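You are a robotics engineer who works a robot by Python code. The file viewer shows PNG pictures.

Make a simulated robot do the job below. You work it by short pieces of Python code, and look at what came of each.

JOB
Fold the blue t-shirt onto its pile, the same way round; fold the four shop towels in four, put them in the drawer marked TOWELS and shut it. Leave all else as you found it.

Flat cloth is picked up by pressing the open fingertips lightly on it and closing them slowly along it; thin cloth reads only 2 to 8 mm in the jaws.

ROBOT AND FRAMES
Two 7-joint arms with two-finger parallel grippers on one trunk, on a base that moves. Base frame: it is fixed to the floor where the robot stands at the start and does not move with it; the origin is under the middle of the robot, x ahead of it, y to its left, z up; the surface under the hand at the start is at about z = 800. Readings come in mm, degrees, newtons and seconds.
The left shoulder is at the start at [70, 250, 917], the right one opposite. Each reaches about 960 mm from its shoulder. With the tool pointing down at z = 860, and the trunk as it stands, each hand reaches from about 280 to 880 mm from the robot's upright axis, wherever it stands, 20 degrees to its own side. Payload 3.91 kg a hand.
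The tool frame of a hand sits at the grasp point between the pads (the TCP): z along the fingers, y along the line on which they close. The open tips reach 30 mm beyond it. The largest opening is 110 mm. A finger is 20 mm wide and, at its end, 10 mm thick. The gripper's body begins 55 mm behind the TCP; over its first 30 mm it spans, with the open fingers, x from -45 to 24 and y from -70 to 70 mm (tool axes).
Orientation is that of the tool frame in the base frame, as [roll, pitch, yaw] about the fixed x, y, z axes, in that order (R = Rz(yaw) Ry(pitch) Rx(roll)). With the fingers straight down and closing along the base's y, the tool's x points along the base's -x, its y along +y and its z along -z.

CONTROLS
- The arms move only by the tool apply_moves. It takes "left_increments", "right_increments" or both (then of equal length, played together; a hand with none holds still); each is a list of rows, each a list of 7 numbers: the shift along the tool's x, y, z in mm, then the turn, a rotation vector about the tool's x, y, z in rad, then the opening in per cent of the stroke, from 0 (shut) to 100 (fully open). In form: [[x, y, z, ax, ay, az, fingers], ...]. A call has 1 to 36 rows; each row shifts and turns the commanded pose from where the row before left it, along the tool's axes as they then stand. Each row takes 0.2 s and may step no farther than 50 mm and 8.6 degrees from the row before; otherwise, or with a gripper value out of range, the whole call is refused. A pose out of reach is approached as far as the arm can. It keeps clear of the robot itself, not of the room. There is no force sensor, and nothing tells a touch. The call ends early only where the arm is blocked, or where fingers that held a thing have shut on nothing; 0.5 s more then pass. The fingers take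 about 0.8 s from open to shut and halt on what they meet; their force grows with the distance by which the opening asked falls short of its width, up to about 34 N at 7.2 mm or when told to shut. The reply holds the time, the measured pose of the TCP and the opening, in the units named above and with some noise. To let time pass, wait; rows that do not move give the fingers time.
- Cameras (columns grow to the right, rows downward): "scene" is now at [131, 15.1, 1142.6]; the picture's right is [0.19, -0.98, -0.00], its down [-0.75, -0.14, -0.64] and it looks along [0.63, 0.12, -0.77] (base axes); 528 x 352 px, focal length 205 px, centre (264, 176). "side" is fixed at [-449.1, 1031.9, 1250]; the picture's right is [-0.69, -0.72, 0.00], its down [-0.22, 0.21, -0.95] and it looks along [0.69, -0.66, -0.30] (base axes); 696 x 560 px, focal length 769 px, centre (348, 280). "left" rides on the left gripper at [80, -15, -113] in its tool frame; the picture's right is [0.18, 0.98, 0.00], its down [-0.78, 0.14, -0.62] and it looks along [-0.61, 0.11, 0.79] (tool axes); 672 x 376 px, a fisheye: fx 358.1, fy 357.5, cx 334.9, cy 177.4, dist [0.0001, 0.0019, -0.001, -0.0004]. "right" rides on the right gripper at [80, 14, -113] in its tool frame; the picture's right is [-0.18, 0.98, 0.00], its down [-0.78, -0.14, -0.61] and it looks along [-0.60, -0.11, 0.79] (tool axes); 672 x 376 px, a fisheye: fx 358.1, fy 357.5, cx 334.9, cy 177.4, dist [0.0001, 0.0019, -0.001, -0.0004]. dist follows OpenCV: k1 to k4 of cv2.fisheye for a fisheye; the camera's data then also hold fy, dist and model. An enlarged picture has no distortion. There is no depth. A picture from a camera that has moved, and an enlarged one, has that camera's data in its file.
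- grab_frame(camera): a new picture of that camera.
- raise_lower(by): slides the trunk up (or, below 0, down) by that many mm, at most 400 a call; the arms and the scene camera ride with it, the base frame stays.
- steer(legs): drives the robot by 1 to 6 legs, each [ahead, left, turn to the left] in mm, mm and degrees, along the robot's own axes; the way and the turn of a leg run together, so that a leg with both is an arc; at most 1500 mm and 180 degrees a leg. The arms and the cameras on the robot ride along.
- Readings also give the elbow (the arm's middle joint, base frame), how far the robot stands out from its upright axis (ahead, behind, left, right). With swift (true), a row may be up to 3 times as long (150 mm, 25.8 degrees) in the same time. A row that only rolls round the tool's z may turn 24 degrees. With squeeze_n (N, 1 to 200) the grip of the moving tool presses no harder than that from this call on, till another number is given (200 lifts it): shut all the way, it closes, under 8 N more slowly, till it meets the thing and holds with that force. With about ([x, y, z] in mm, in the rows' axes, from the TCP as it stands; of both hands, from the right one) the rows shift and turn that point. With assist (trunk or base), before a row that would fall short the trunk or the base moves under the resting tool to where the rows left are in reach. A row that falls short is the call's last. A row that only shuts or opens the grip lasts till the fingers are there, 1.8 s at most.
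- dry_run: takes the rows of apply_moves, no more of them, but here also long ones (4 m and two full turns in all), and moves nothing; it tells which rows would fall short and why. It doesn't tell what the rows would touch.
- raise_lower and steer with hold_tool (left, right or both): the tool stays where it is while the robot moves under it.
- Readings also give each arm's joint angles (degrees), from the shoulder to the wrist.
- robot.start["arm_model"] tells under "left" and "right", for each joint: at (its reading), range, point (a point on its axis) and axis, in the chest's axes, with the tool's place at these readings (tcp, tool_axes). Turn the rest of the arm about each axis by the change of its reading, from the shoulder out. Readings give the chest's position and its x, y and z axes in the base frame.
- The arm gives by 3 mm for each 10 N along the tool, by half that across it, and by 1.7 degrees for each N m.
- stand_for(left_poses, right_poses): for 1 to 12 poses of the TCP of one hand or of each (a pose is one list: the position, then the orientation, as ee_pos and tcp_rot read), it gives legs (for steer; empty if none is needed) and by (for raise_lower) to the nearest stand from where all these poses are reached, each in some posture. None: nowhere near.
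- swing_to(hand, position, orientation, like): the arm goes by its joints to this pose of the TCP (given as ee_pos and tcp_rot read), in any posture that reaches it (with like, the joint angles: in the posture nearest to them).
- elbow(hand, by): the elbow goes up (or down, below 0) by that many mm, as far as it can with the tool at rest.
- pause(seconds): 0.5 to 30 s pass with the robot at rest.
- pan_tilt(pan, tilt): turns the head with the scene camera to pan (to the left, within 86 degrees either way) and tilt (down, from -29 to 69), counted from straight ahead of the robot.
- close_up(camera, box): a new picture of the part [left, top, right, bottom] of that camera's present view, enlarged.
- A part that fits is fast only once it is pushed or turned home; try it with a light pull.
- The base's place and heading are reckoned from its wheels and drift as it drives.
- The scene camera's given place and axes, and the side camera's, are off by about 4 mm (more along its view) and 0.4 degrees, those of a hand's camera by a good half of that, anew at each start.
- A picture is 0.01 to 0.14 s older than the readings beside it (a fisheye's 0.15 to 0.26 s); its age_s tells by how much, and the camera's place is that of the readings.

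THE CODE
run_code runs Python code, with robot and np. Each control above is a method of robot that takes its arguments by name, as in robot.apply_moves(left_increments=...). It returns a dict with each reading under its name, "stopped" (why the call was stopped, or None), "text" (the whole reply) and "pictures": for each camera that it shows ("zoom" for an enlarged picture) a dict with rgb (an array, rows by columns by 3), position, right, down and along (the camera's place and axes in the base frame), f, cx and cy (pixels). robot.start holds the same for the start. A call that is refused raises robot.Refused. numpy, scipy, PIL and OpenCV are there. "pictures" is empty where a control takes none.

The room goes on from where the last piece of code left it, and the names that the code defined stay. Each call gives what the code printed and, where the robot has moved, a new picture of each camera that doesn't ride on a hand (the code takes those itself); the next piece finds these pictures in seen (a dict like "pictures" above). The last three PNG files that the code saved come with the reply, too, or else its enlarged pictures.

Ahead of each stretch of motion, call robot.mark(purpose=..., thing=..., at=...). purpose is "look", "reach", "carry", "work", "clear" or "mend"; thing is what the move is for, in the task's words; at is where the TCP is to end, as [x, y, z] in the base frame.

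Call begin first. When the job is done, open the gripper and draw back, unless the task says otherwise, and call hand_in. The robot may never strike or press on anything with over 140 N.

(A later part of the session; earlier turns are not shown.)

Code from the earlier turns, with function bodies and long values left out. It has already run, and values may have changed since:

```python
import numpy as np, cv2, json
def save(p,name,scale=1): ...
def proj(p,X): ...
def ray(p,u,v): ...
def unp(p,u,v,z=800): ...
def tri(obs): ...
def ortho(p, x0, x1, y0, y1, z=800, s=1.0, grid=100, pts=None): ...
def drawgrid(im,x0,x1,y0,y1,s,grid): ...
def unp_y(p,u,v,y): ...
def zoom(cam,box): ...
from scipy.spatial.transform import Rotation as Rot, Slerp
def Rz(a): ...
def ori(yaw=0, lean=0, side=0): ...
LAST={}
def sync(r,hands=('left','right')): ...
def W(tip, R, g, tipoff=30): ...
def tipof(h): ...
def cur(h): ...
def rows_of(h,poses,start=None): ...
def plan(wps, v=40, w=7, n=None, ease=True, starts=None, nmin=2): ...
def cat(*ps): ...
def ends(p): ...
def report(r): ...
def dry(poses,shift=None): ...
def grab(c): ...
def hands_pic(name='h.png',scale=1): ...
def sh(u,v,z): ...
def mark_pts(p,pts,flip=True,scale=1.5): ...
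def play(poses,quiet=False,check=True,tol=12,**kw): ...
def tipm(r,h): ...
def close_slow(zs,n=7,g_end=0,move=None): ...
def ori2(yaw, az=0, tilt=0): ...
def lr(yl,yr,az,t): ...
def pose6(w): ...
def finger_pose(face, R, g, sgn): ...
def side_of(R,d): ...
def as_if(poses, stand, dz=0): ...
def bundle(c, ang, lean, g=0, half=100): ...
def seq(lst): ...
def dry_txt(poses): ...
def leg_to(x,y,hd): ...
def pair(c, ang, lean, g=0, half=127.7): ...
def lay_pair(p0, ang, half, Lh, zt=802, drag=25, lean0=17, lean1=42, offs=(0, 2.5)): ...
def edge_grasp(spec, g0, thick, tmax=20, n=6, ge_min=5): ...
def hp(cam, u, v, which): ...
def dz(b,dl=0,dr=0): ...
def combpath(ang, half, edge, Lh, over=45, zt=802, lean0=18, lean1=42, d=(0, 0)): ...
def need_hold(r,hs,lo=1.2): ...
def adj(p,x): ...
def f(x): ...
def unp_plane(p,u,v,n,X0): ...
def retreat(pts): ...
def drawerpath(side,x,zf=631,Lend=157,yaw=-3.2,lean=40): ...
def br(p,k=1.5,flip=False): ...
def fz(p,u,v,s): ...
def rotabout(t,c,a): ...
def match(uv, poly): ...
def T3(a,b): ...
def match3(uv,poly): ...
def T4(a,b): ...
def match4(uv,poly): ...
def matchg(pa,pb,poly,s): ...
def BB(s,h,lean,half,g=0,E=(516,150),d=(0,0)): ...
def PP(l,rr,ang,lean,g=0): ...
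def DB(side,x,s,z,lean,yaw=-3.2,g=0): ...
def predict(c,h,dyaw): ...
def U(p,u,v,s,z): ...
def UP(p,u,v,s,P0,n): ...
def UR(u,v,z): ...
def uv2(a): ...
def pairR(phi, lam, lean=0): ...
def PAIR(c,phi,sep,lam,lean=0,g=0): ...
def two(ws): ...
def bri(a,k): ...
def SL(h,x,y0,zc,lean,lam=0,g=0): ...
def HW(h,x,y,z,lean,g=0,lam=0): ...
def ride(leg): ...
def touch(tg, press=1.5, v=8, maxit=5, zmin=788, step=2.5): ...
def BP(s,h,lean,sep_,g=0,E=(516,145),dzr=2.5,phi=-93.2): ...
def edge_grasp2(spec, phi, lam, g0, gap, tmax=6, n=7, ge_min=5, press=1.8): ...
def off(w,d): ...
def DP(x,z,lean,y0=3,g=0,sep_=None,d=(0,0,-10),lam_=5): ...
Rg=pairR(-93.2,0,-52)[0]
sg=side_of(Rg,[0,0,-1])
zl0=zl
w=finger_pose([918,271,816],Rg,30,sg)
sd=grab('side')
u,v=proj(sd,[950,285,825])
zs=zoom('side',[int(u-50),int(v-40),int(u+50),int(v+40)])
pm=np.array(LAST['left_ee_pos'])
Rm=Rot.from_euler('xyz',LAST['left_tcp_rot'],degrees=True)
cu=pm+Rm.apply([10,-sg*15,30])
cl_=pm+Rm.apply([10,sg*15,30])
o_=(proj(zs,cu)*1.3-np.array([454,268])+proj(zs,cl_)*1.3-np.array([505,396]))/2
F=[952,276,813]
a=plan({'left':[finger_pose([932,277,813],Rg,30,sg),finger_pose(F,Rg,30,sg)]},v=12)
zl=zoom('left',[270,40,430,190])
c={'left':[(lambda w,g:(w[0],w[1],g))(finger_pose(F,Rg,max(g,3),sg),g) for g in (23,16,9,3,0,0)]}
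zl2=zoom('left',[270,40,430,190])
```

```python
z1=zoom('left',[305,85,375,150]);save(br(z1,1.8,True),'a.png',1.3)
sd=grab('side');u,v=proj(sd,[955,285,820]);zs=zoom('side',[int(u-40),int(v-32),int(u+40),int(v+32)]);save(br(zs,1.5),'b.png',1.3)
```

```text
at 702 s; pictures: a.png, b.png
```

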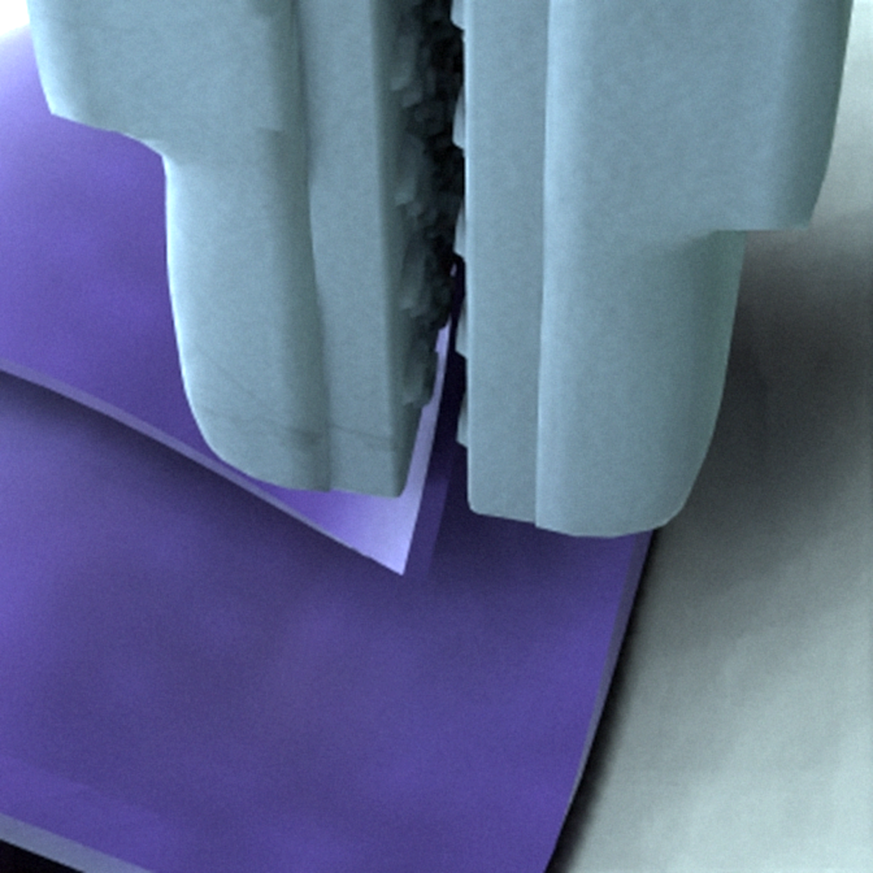

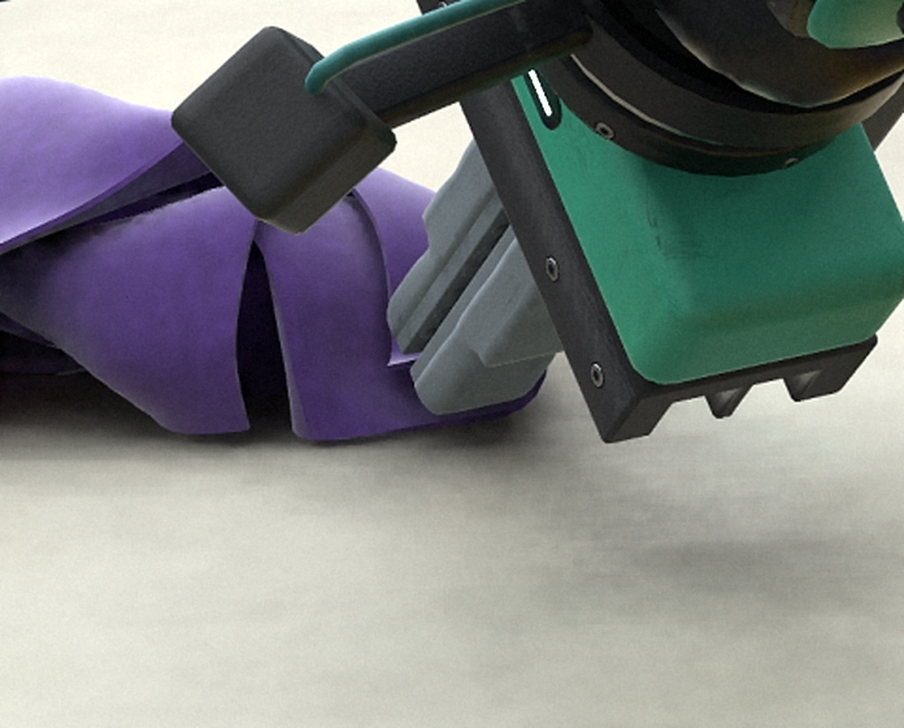

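```python
robot.mark(purpose='carry',thing='purple shop towel',at=[680,270,900])
a=plan({'left':[HW('left',915,280,838,-52),HW('left',810,282,865,-45),HW('left',690,282,880,-32)]},v=24)
try: r=play(a)
except RuntimeError as e: print(e)
z=zoom('scene',[165,85,305,190]);save(br(z,1.3),'a.png',1.8)
sd=grab('side');u,v=proj(sd,[820,290,840]);zs=zoom('side',[int(u-90),int(v-70),int(u+90),int(v+70)]);save(br(zs,1.3),'b.png',1.3)
L,R=hands_pic('c.png',1.2)
```

```text
left tip [689.7 282.7 880.1] err [-0.3  0.7  0.1] rot err 0.1 w 1.6 q [78, 40, -103, 108, 41, -66, -8] elb [451, 623, 1179]
right tip [509.2 -53.  901. ] err [-0.8  2.   1. ] rot err 0.1 w 40.2 q [92, 45, -113, 120, 80, -69, -13] elb [387, -388, 1249]
at 706 s; pictures: scene, side, a.png, b.png, c.png
```

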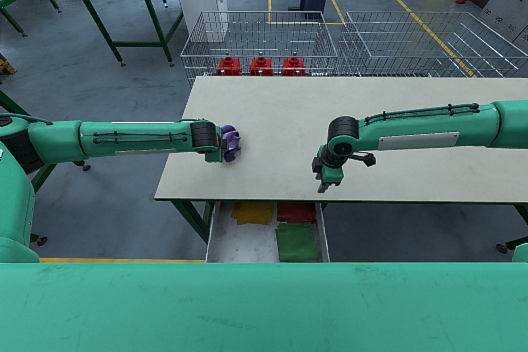

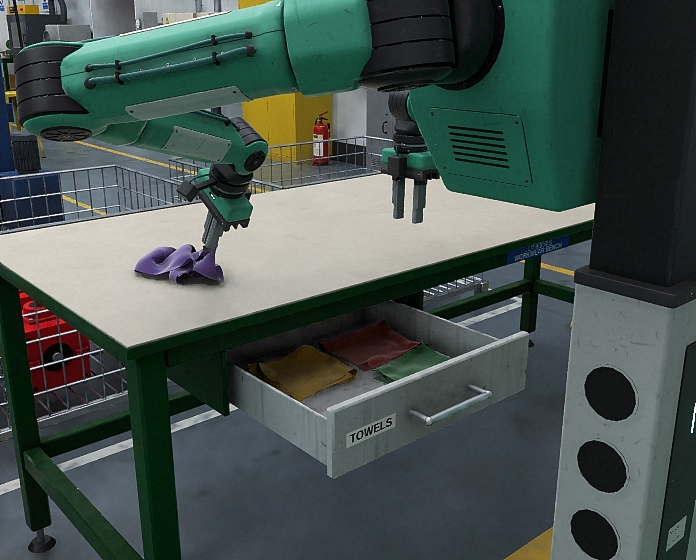

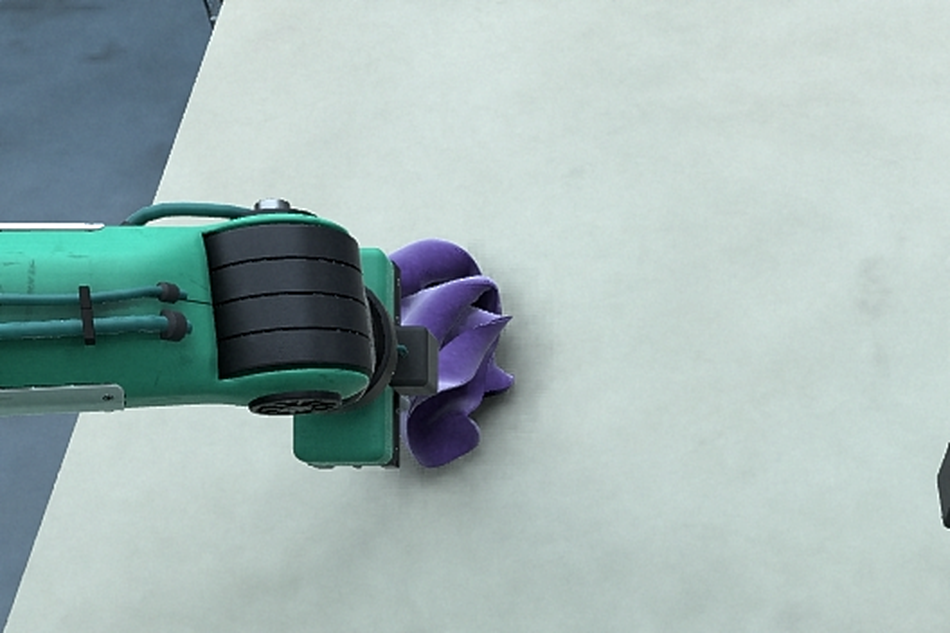

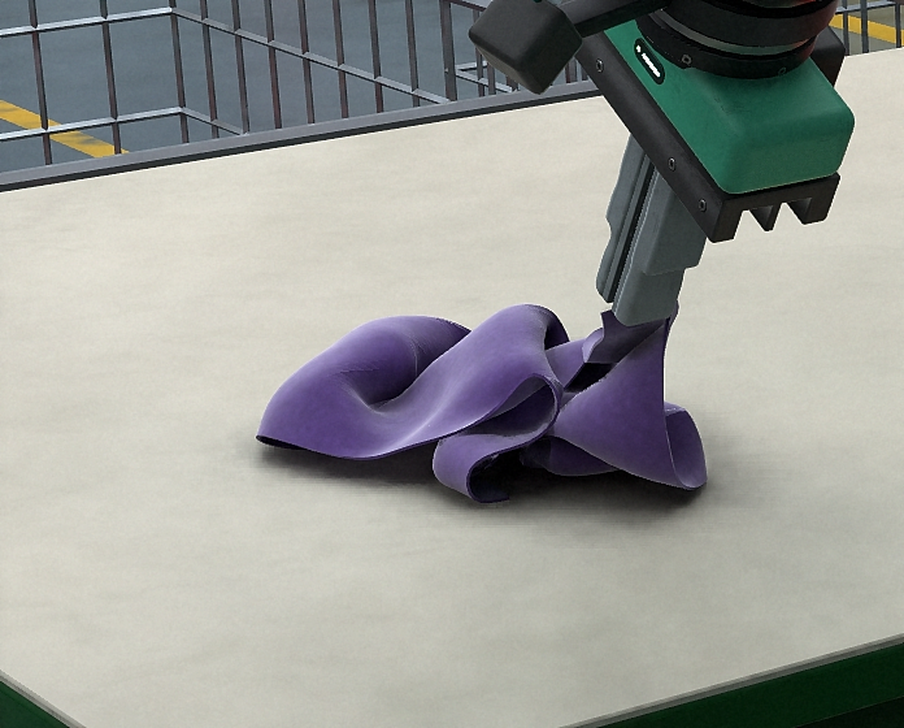

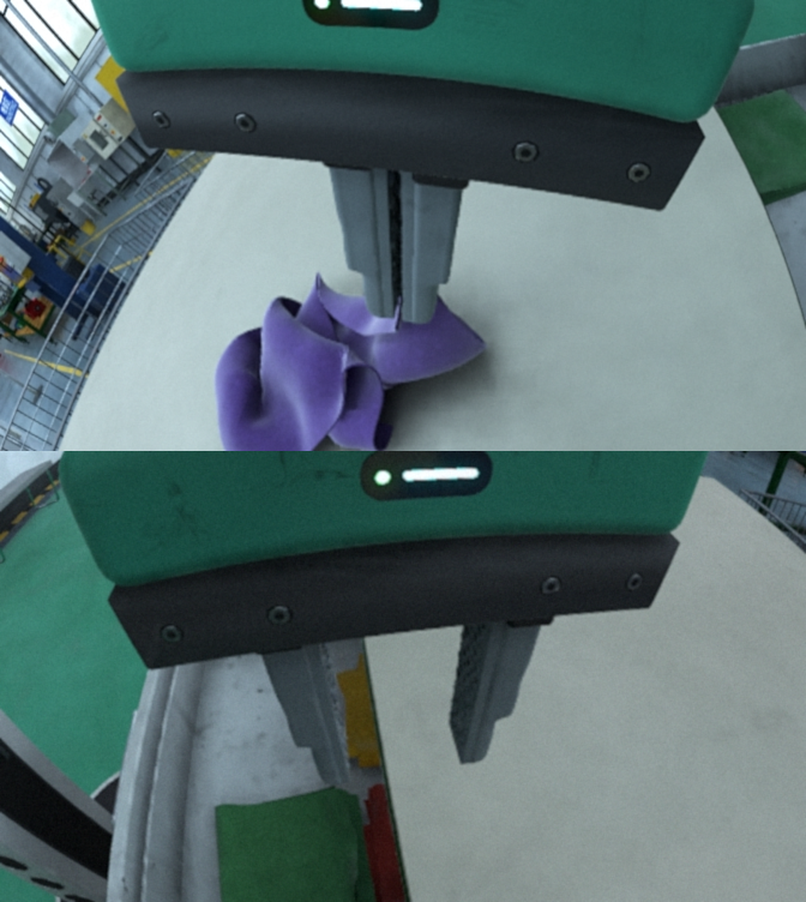

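```python
robot.mark(purpose='carry',thing='purple shop towel',at=[670,260,1050])
a=plan({'left':[HW('left',690,278,940,-18),HW('left',672,262,1020,-4)]},v=22)
try: r=play(a)
except RuntimeError as e: print(e)
def look3(c,half=(90,80)):
    global z,zs,sd,L,R
    S=grab('scene');u,v=proj(S,c);z=zoom('scene',[int(u-66),int(v-44),int(u+66),int(v+44)]);save(br(z,1.4),'a.png',1.8)
    sd=grab('side');u,v=proj(sd,c);zs=zoom('side',[int(u-half[0]),int(v-half[1]),int(u+half[0]),int(v+half[1])]);save(br(zs,1.4),'b.png',1.3)
    L,R=hands_pic('c.png',1.2)
look3([700,270,880],(100,90))
```

```text
left tip [ 671.5  262.7 1020.3] err [-0.4  0.8  0.3] rot err 0.3 w 1.6 q [92, 35, -93, 97, 88, -86, -28] elb [478, 592, 1257]
right tip [509.3 -53.2 900.9] err [-0.7  1.8  0.9] rot err 0.1 w 40.2 q [92, 45, -113, 120, 80, -69, -13] elb [386, -389, 1248]
at 709 s; pictures: scene, side, a.png, b.png, c.png
```

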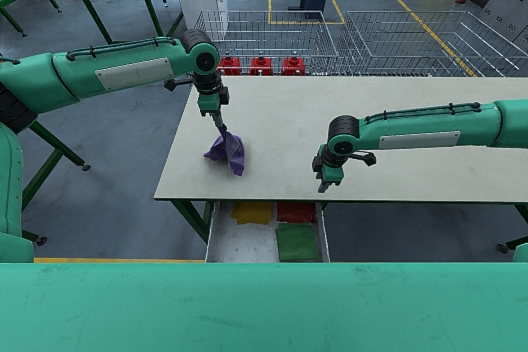

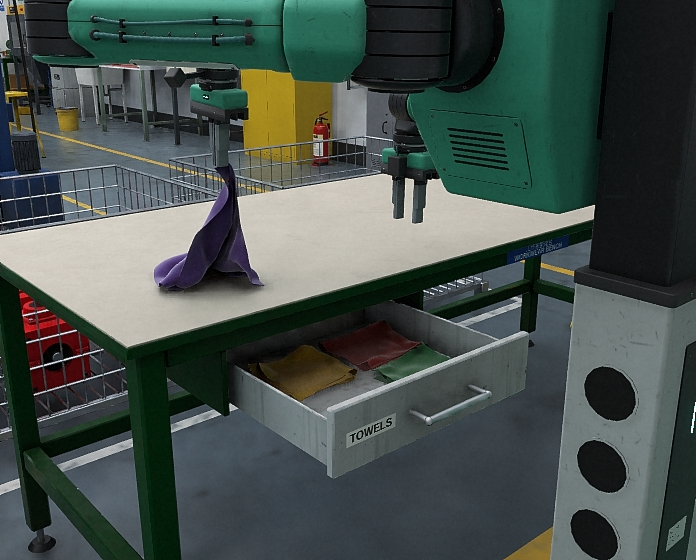

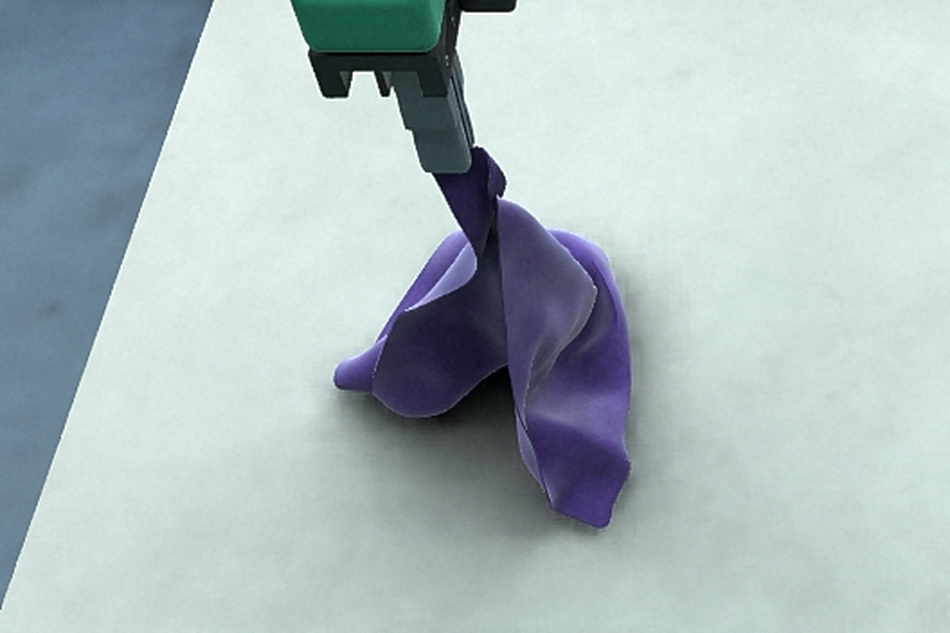

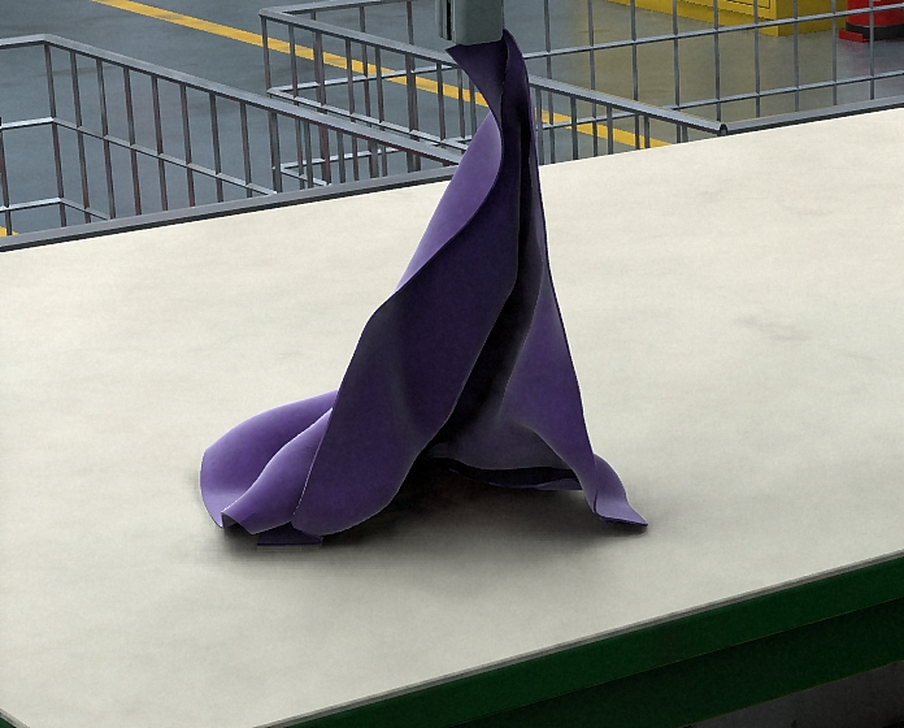

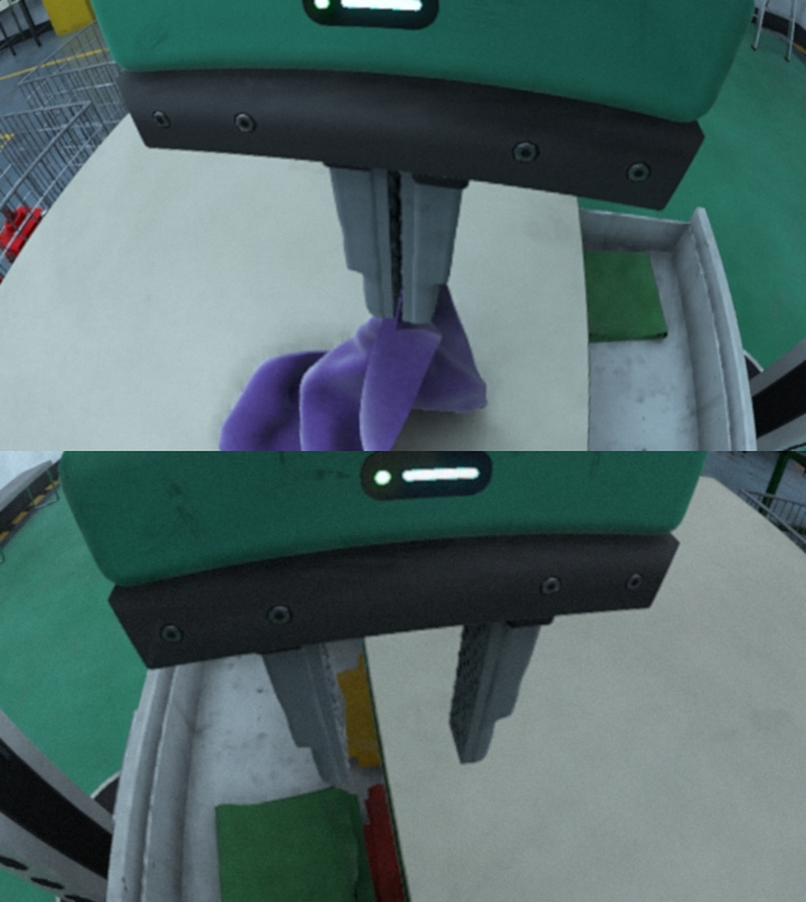

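```python
B=unp(z,607/1.8,527/1.8,805);print(B)
S=grab('scene');u,v=proj(S,B+[25,5,10]);z1=zoom('scene',[int(u-24),int(v-16),int(u+24),int(v+16)]);save(br(z1,1.7),'a.png',1.8)
u,v=proj(sd,B+[20,10,15]);zs1=zoom('side',[int(u-40),int(v-32),int(u+40),int(v+32)]);save(br(zs1,1.7),'b.png',1.3)
u,v=proj(R,B+[30,0,30]);print(u,v)
u,v=proj(L,B+[20,0,10]);print(u,v);zl=zoom('left',[int(u-60),int(max(v-60,0)),int(u+60),int(v+50)]);save(br(zl,1.8,True),'c.png',1.2)
```

```text
[616.39953795 207.81056243 805.        ]
272.5541340983914 306.326971074733
280.6124712450165 68.45967490117057
at 709 s; pictures: a.png, b.png, c.png
```

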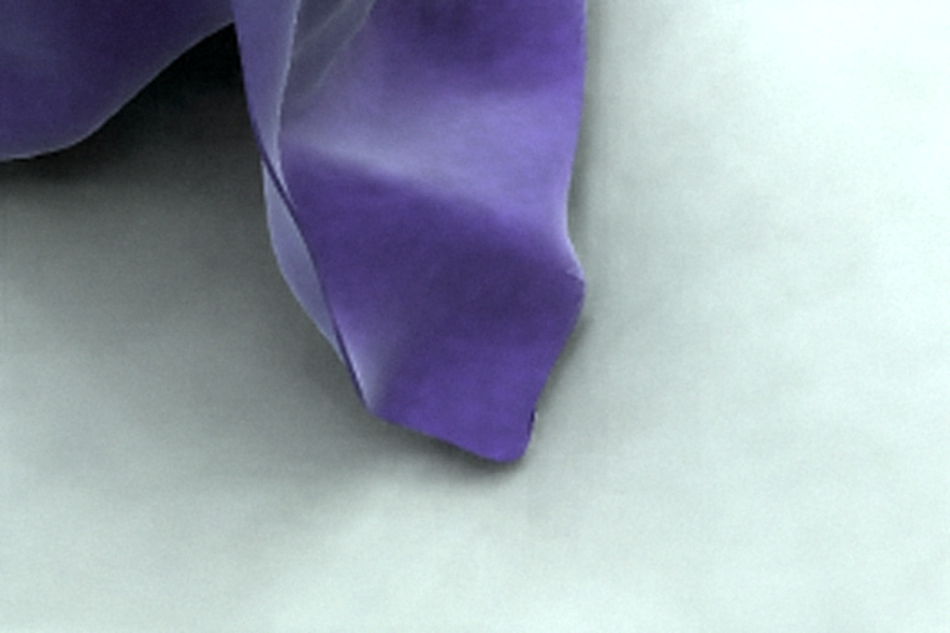

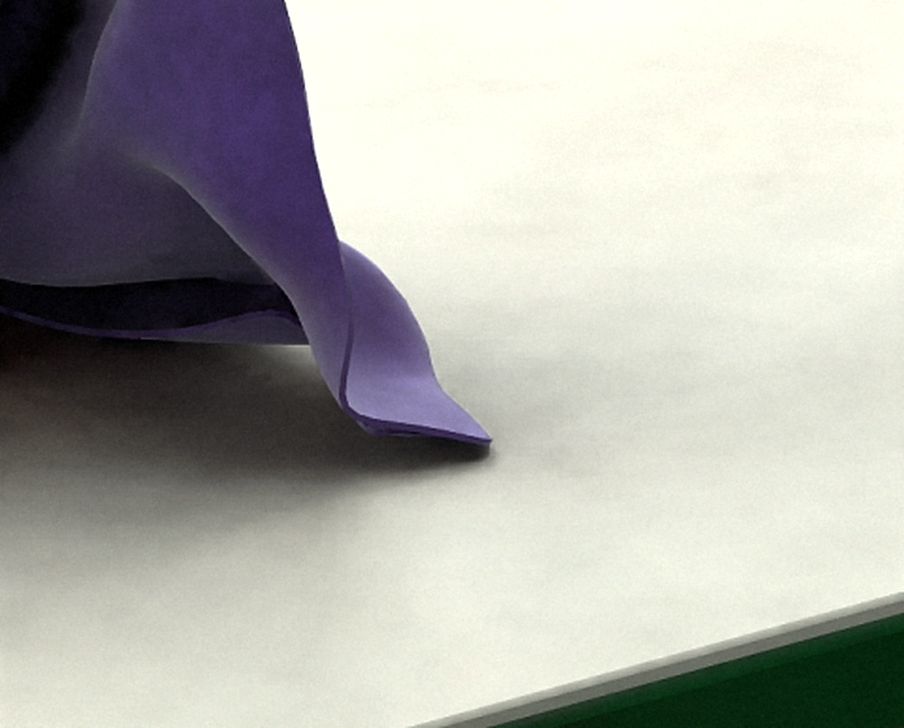

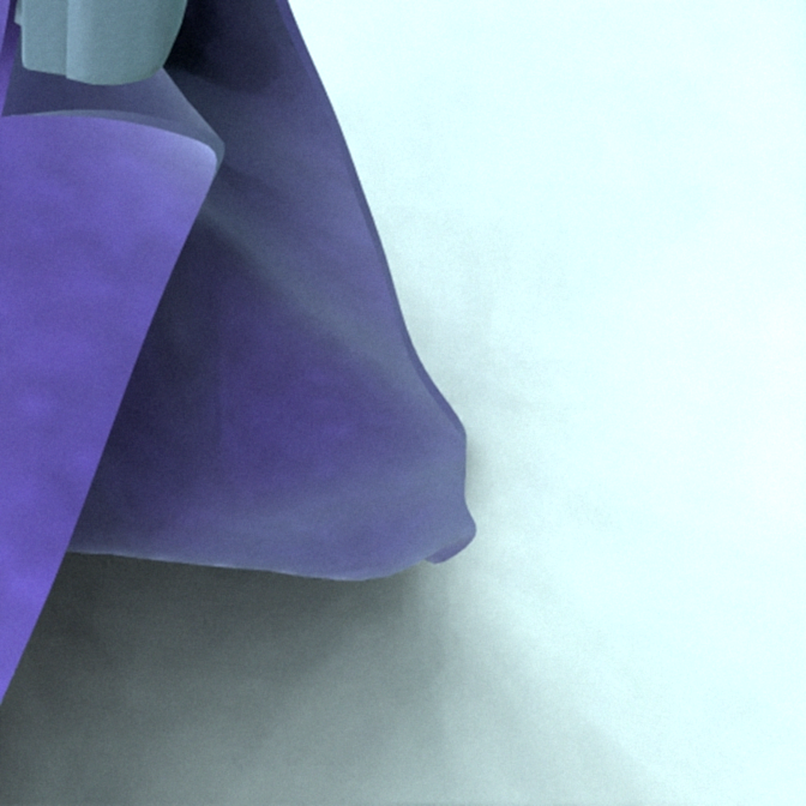

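```python
robot.mark(purpose='carry',thing='purple shop towel',at=[540,190,1295])
a=plan({'left':[HW('left',650,250,1130,0),HW('left',600,222,1235,0),HW('left',540,195,1262,0)],
        'right':[W([505,-55,920],ori2(87,-93,25),38),W([495,-45,950],ori2(87,-93,52),34),W([490,-30,975],ori2(87,-93,76),32)]},v=24,w=6)
try: r=play(a)
except RuntimeError as e: print(e)
robot.pause(seconds=0.6)
look3([540,190,1040],(130,150))
```

```text
left tip [ 539.6  195.7 1262.6] err [-0.3  0.7  0.6] rot err 0.2 w 1.6 q [115, 28, -84, 103, 116, -101, -12] elb [463, 552, 1403]
right tip [489.5 -28.9 975.8] err [-0.5  1.1  0.7] rot err 0.1 w 31.3 q [51, 69, -79, 115, 155, -40, -101] elb [214, -476, 1148]
at 717 s; pictures: scene, side, a.png, b.png, c.png
```

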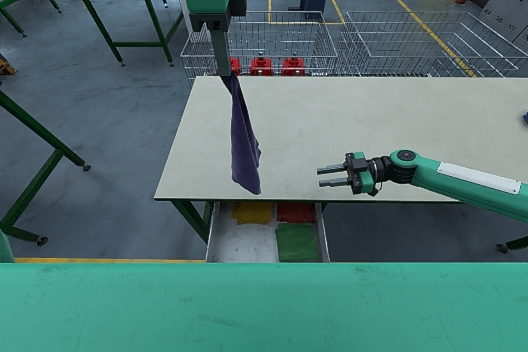

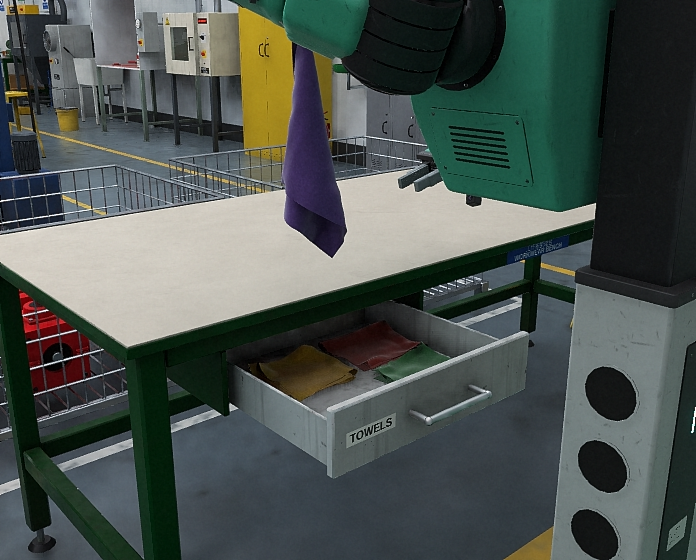

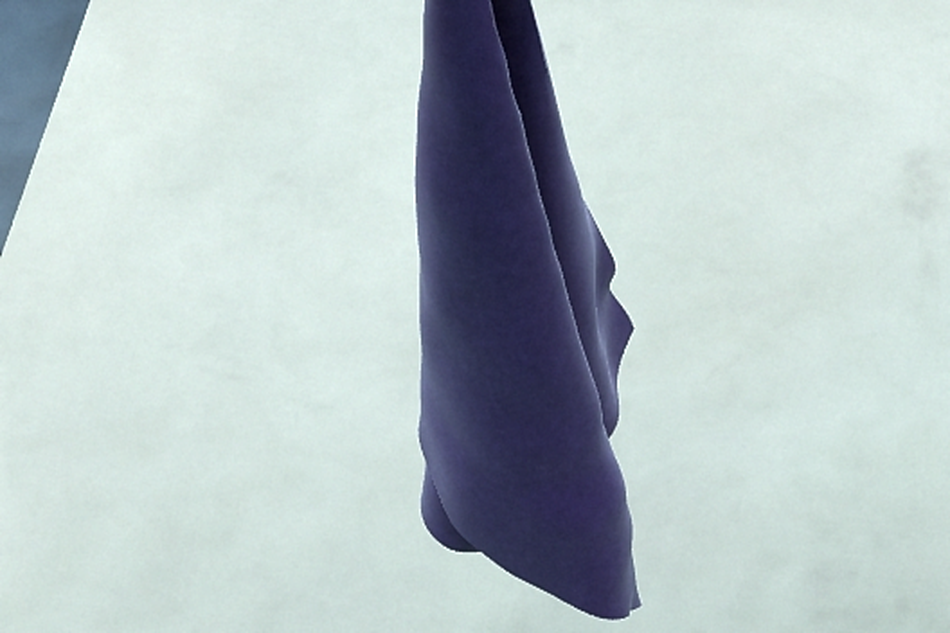

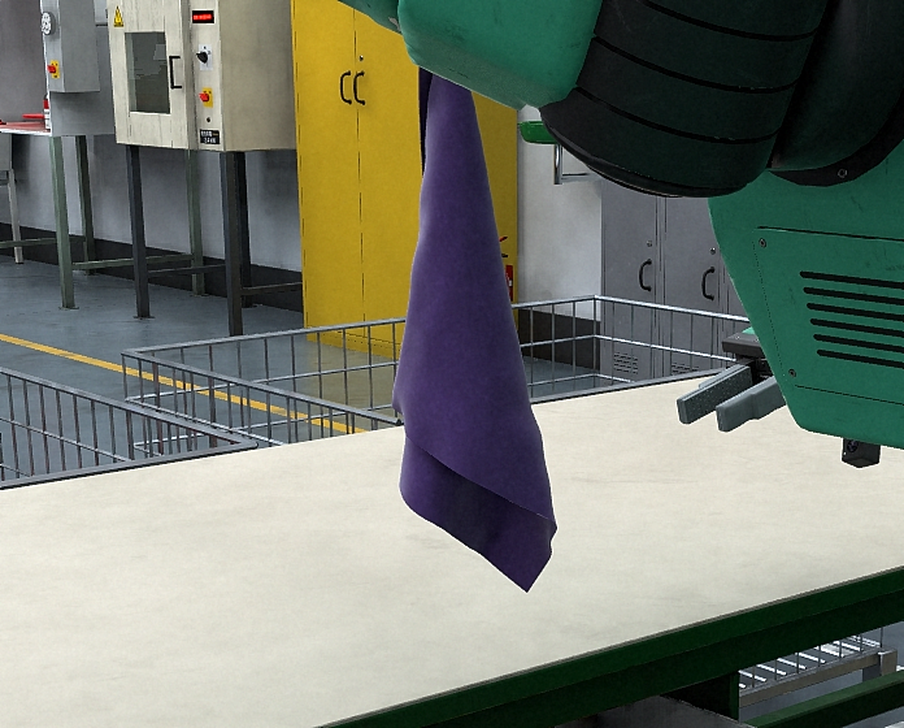

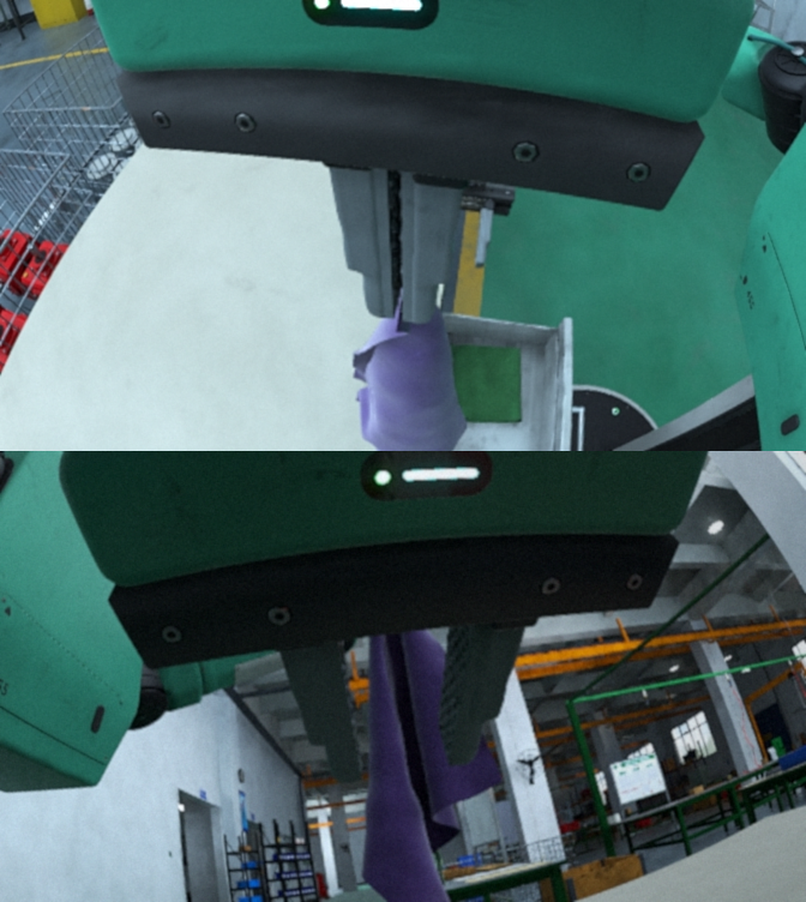

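```python
zr=zoom('right',[220,0,420,200]);save(br(zr,2.2,True),'a.png',1.4)
zl=zoom('left',[260,0,420,150]);save(br(zl,1.6,True),'c.png',1.3)
print(tri([fz(R,500,782-451.2,1.2),(z,633/1.8,327/1.8)]))
S=grab('scene');z1=zoom('scene',[195,60,285,200]);save(br(z1,1.9),'b.png',2.4)
```

```text
(array([581.9467043 , 130.61266262, 983.9547158 ]), [0.24672817880601383, 0.24672817880587825])
at 718 s; pictures: a.png, c.png, b.png
```

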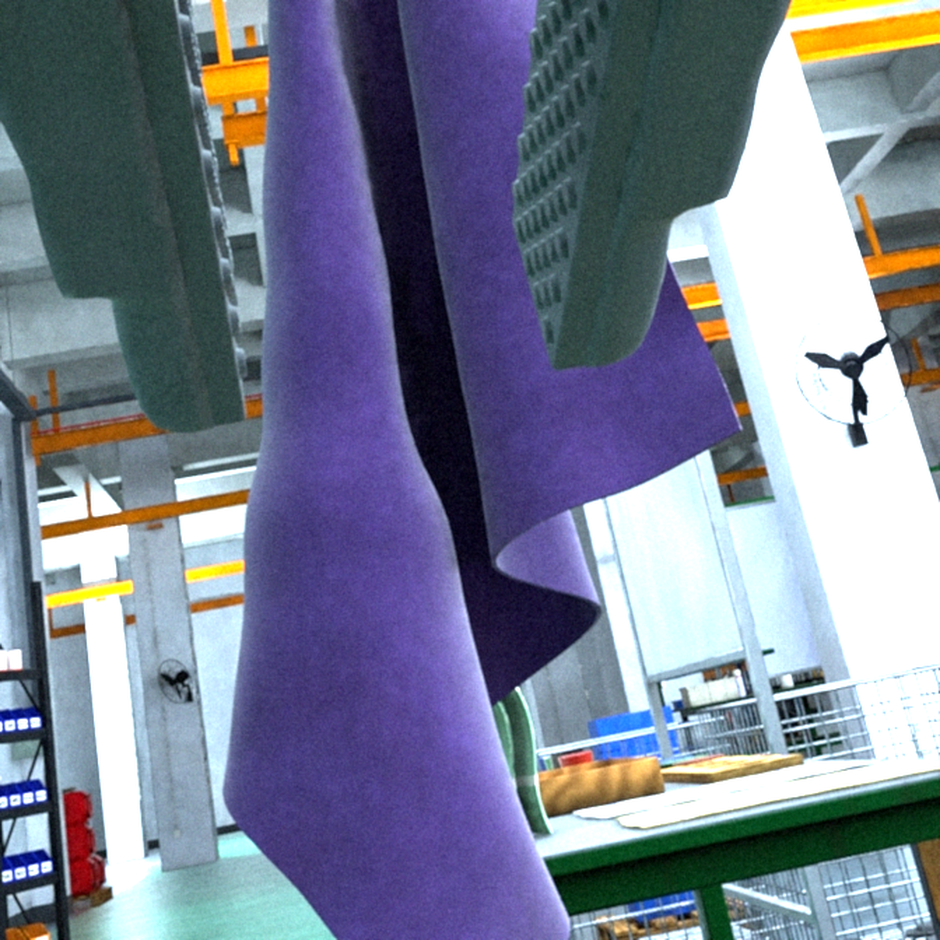

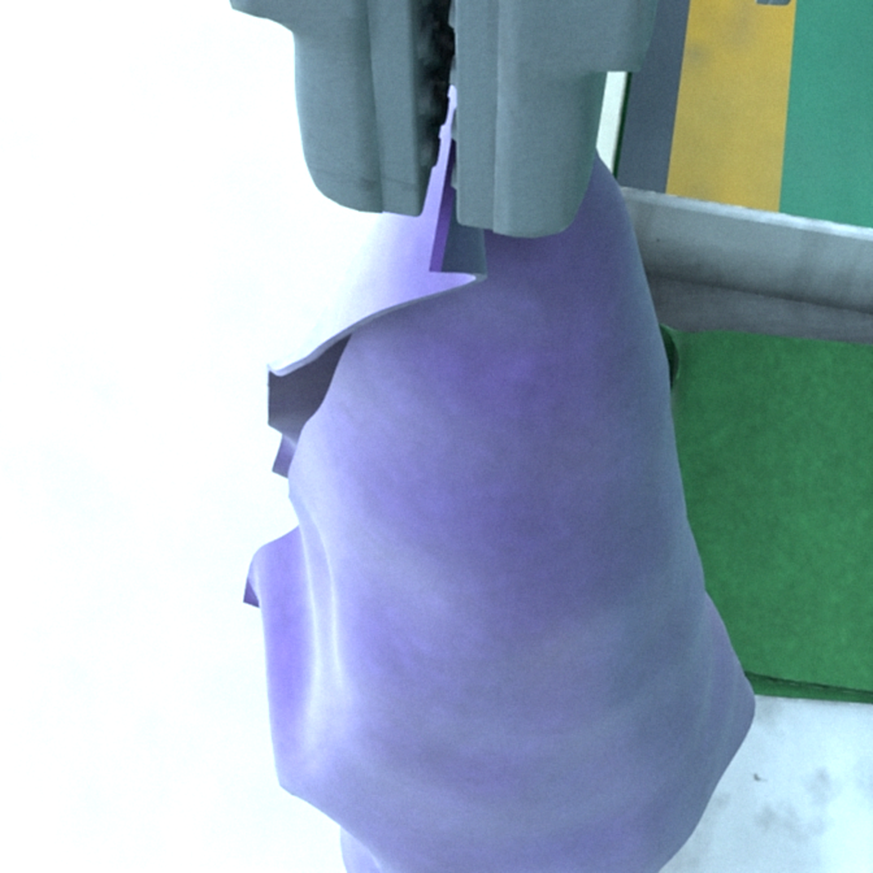

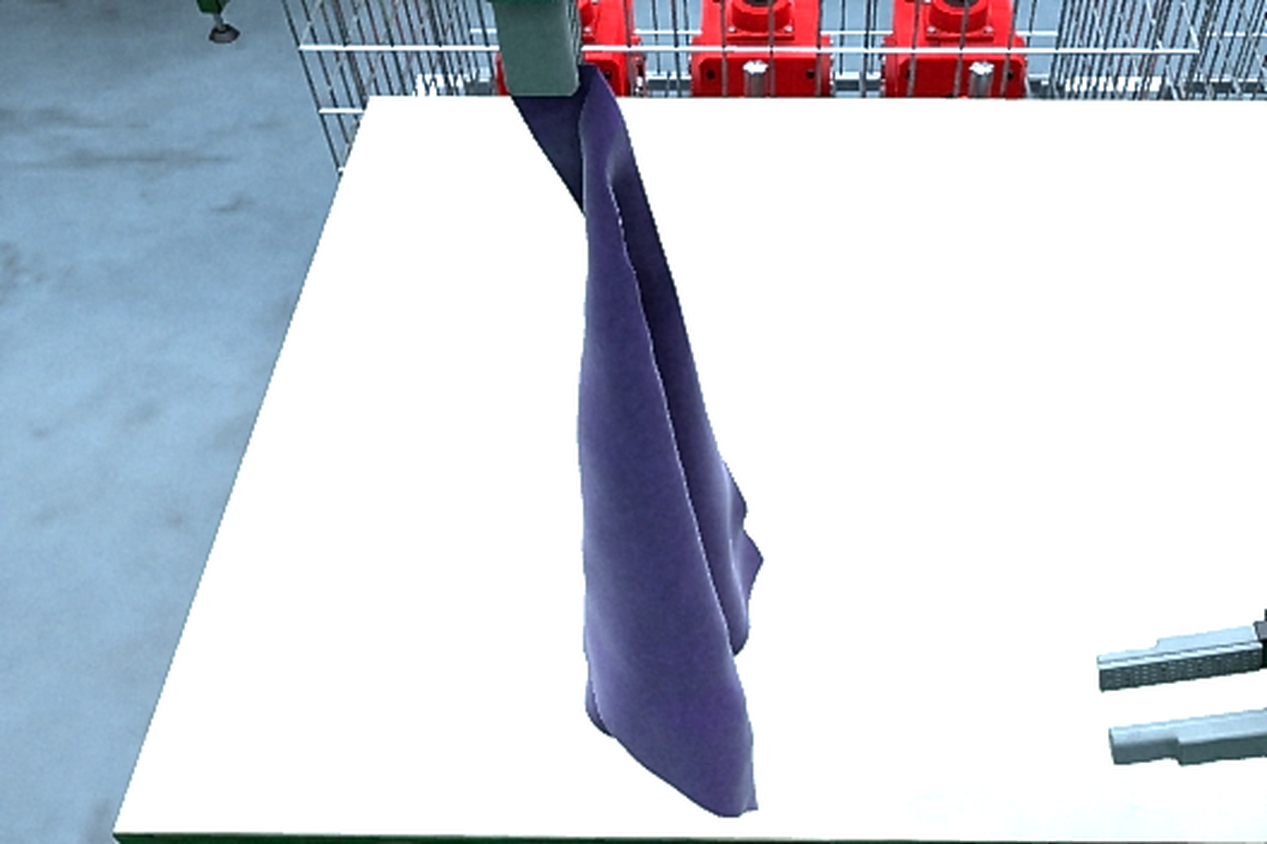

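```python
C,e=tri([fz(zr,741,428,1.4),(z1,763/2.4,559/2.4)]);print(C,e)
K,e=tri([fz(zr,497,560,1.4),(z1,740/2.4,652/2.4)]);print(K,e)
a_=K-C;print('side edge az',np.degrees(np.arctan2(a_[1],a_[0])),'slope',np.degrees(np.arctan2(a_[2],np.hypot(*a_[:2]))),np.linalg.norm(a_))
print([ (j.get('range') if isinstance(j,dict) else j) for j in robot.start['arm_model']['left']['joints']] if 'joints' in robot.start['arm_model']['left'] else robot.start['arm_model']['left'].keys())
```

```text
[581.31871591 128.82775992 984.25917604] [0.6819427967254653, 0.681942796725728]
[529.31187453 143.33899451 969.94404109] [3.4029590636142553, 3.4029590636142895]
side edge az 164.40954250340374 slope -14.849051928527514 55.858845030488816
dict_keys(['at', 'range', 'point', 'axis', 'slides', 'tcp', 'tool_axes'])
at 718 s; pictures: none, as the robot has not moved
```

```python
print(robot.start['arm_model']['left']['range'])
robot.mark(purpose='reach',thing='purple shop towel',at=[495,55,1012])
a=plan({'left':[W([560,190,1262],ori2(-173,0,0),0)],'right':[W([496,82,1006],ori2(85,-95,76),30)]},v=24,w=7)
r=play(a)
robot.pause(seconds=0.6)
zr=zoom('right',[220,0,440,200]);save(br(zr,2.0,True),'a.png',1.4)
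S=grab('scene');u,v=proj(S,[505,135,1000]);z1=zoom('scene',[int(u-45),int(v-30),int(u+45),int(v+30)]);save(br(z1,1.6),'b.png',2)
sd=grab('side');u,v=proj(sd,[505,135,1000]);zs=zoom('side',[int(u-70),int(v-70),int(u+70),int(v+70)]);save(br(zs,1.5),'c.png',1.3)
```

```text
[[-66.0, 170.0], [-23.0, 147.0], [-147.0, 147.0], [2.0, 144.0], [-164.0, 164.0], [-115.0, 115.0], [-172.0, 172.0]]
left tip [ 559.1  191.5 1261.9] err [-1.   1.4 -0.1] rot err 0.2 w 1.6 q [115, 27, -86, 100, 115, -101, -94] elb [466, 544, 1405]
right tip [ 495.4   83.8 1006.6] err [-0.6  1.8  0.5] rot err 0.1 w 31.3 q [54, 57, -79, 121, 135, -25, -76] elb [278, -439, 1114]
at 724 s; pictures: scene, side, a.png, b.png, c.png
```

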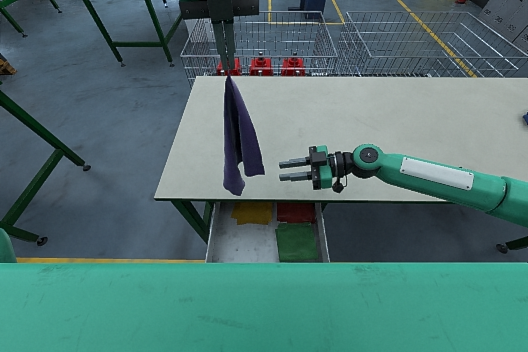

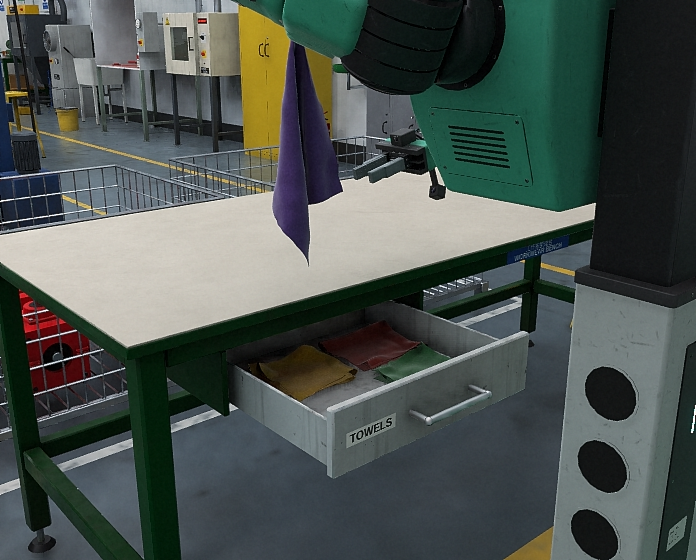

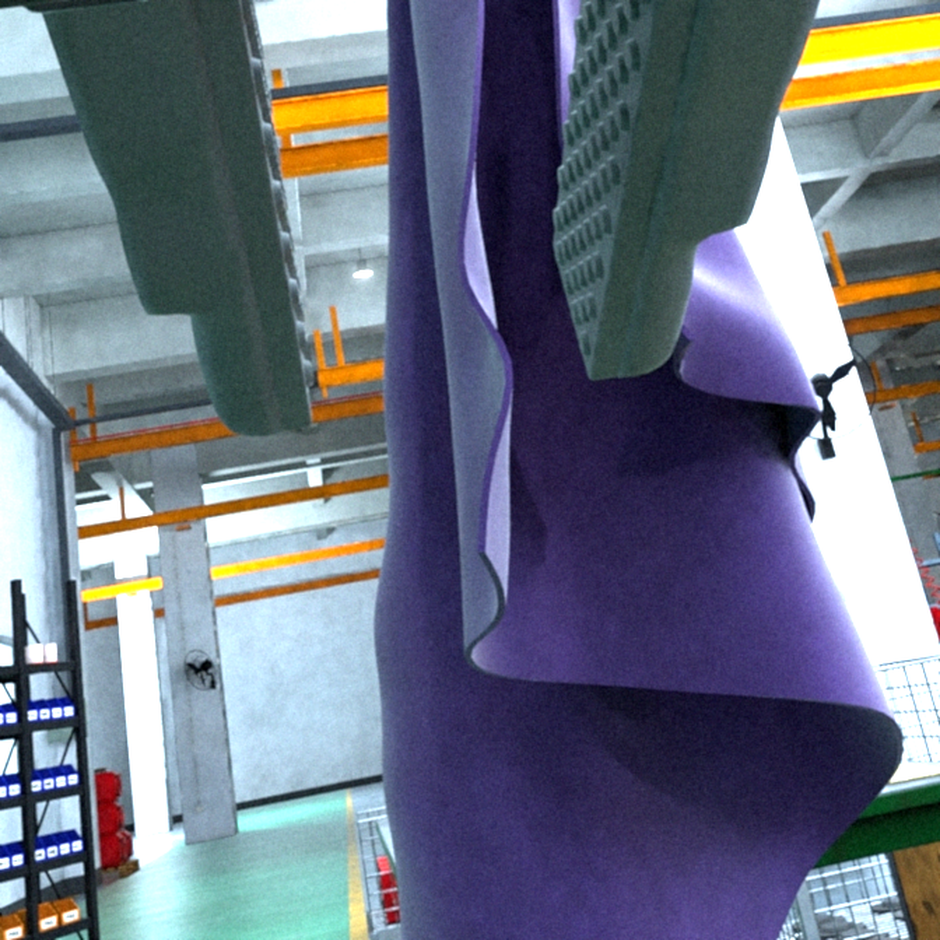

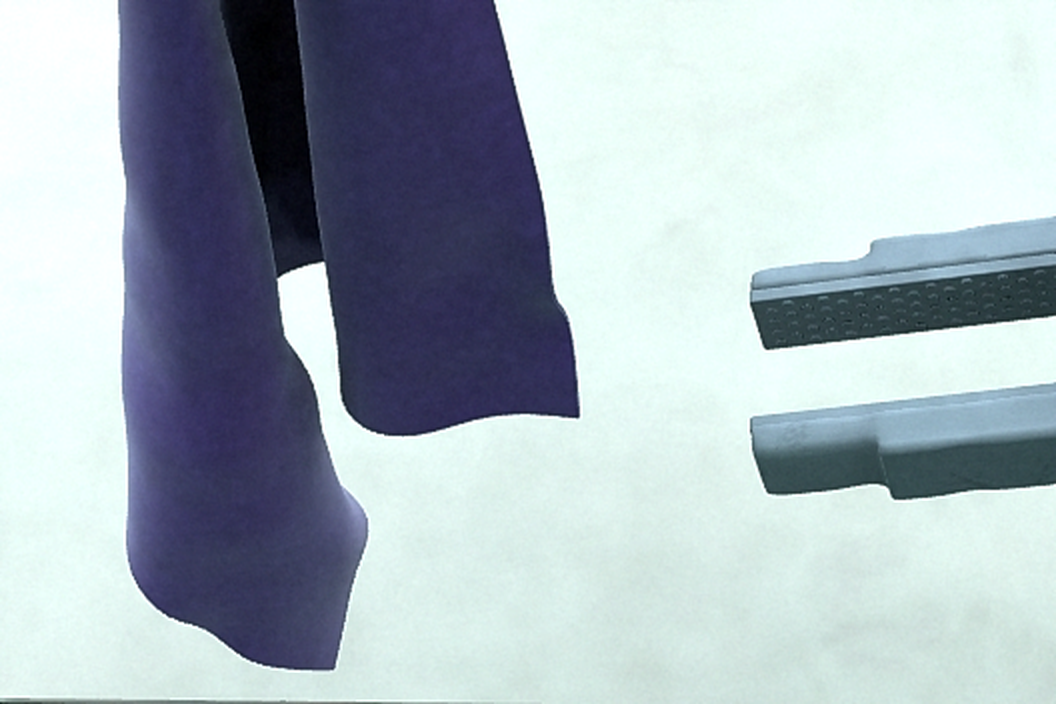

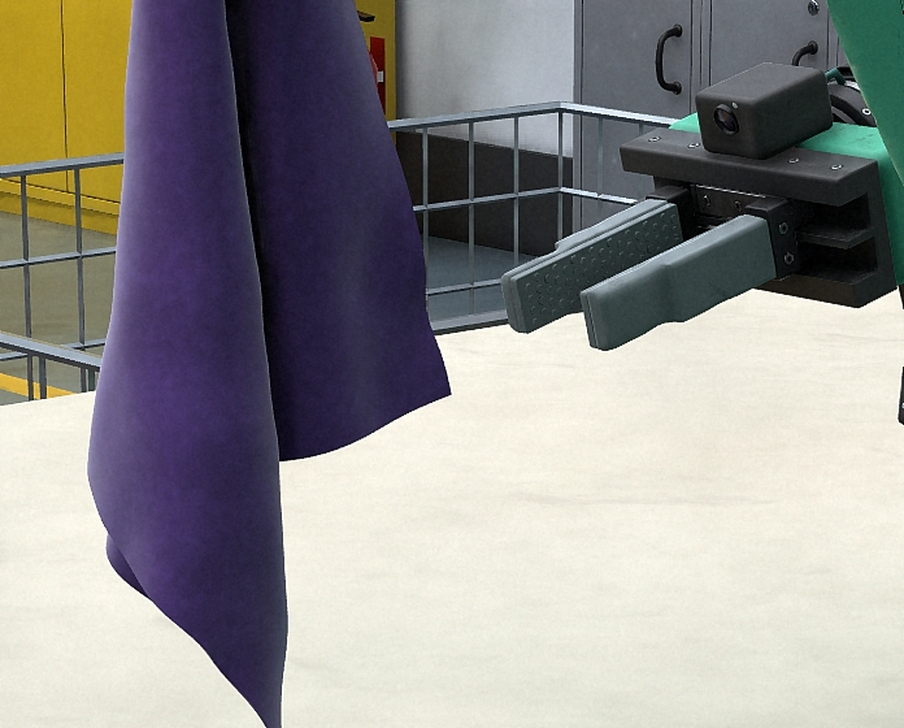

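```python
pm=np.array(LAST['right_ee_pos']);Rm=Rot.from_euler('xyz',LAST['right_tcp_rot'],degrees=True);g=LAST['right_gripper_width']
sgn=side_of(Rm,[1,0,0])
f_lo=pm+Rm.apply([10,sgn*g/2,30]);f_hi=pm+Rm.apply([-10,sgn*g/2,30])
print(proj(z1,f_lo)*2,proj(z1,f_hi)*2)
o_=(proj(z1,f_lo)*2-np.array([765,349])+proj(z1,f_hi)*2-np.array([752,303]))/2;print(o_)
C,e=tri([fz(zr,482,552,1.4),(z1,(579+o_[0])/2,(417+o_[1])/2)]);print(C,e)
T,e=tri([fz(zr,508,375,1.4),(z1,(556+o_[0])/2,(298+o_[1])/2)]);print(T,e)
K,e=tri([fz(zr,468,655,1.4),(z1,(385+o_[0])/2,(434+o_[1])/2)]);print(K,e)
K2,e=tri([fz(zr,503,605,1.4),(z1,(505+o_[0])/2,(414+o_[1])/2)]);print(K2,e)
print('in tool',Rm.inv().apply(C-pm),Rm.inv().apply(T-pm),Rm.inv().apply(K2-pm),Rm.inv().apply(K-pm))
```

```text
[762.01206794 341.18577538] [746.73343855 291.74981728]
[-4.12724675 -9.53220367]
[501.63314715 125.50541791 985.79826392] [0.18193847399766278, 0.1819384739977133]
[ 513.67795385  130.96780538 1013.5047294 ] [2.474584113785848, 2.474584113785773]
[505.09710837 173.09665035 975.35862387] [0.6763503980777649, 0.6763503980778174]
[506.90646496 143.434385   979.90236115] [0.2862587129490048, 0.28625871294887995]
in tool [10.07810914 -2.53753168 75.83939513] [-18.37642398 -14.06042582  75.48481036] [11.40029926 -6.22817048 95.03961413] [  8.75027041  -1.84046226 124.66215064]
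at 724 s; pictures: none, as the robot has not moved
```

```python
p,R_,g=cur('right');q=p+R_.apply([-5.5,-6,70]);q1=p+R_.apply([-5,-6,36])
robot.mark(purpose='reach',thing='purple shop towel',at=[float(v) for v in q])
a=plan({'right':[(q1,R_,30),(q,R_,28)]},v=16)
c={'right':[(q,R_,g_) for g_ in (18,8,0,0)]}
r=play(cat(a,c))
zr=zoom('right',[270,40,430,190]);save(br(zr,2.0,True),'a.png',1.2)
u,v=proj(sd,[505,145,1000]);zs=zoom('side',[int(u-50),int(v-45),int(u+50),int(v+45)]);save(br(zs,1.6),'c.png',1.2)
```

```text
left tip [ 559.2  191.7 1262.3] err [-0.9  1.7  0.3] rot err 0.3 w 1.6 q [115, 27, -86, 100, 115, -101, -94] elb [466, 544, 1404]
right tip [507.5 153.1 994.5] err [-0.4  2.6  0.2] rot err 0.4 w 1.9 q [60, 47, -87, 118, 127, -17, -68] elb [340, -395, 1106]
at 732 s; pictures: scene, side, a.png, c.png
```

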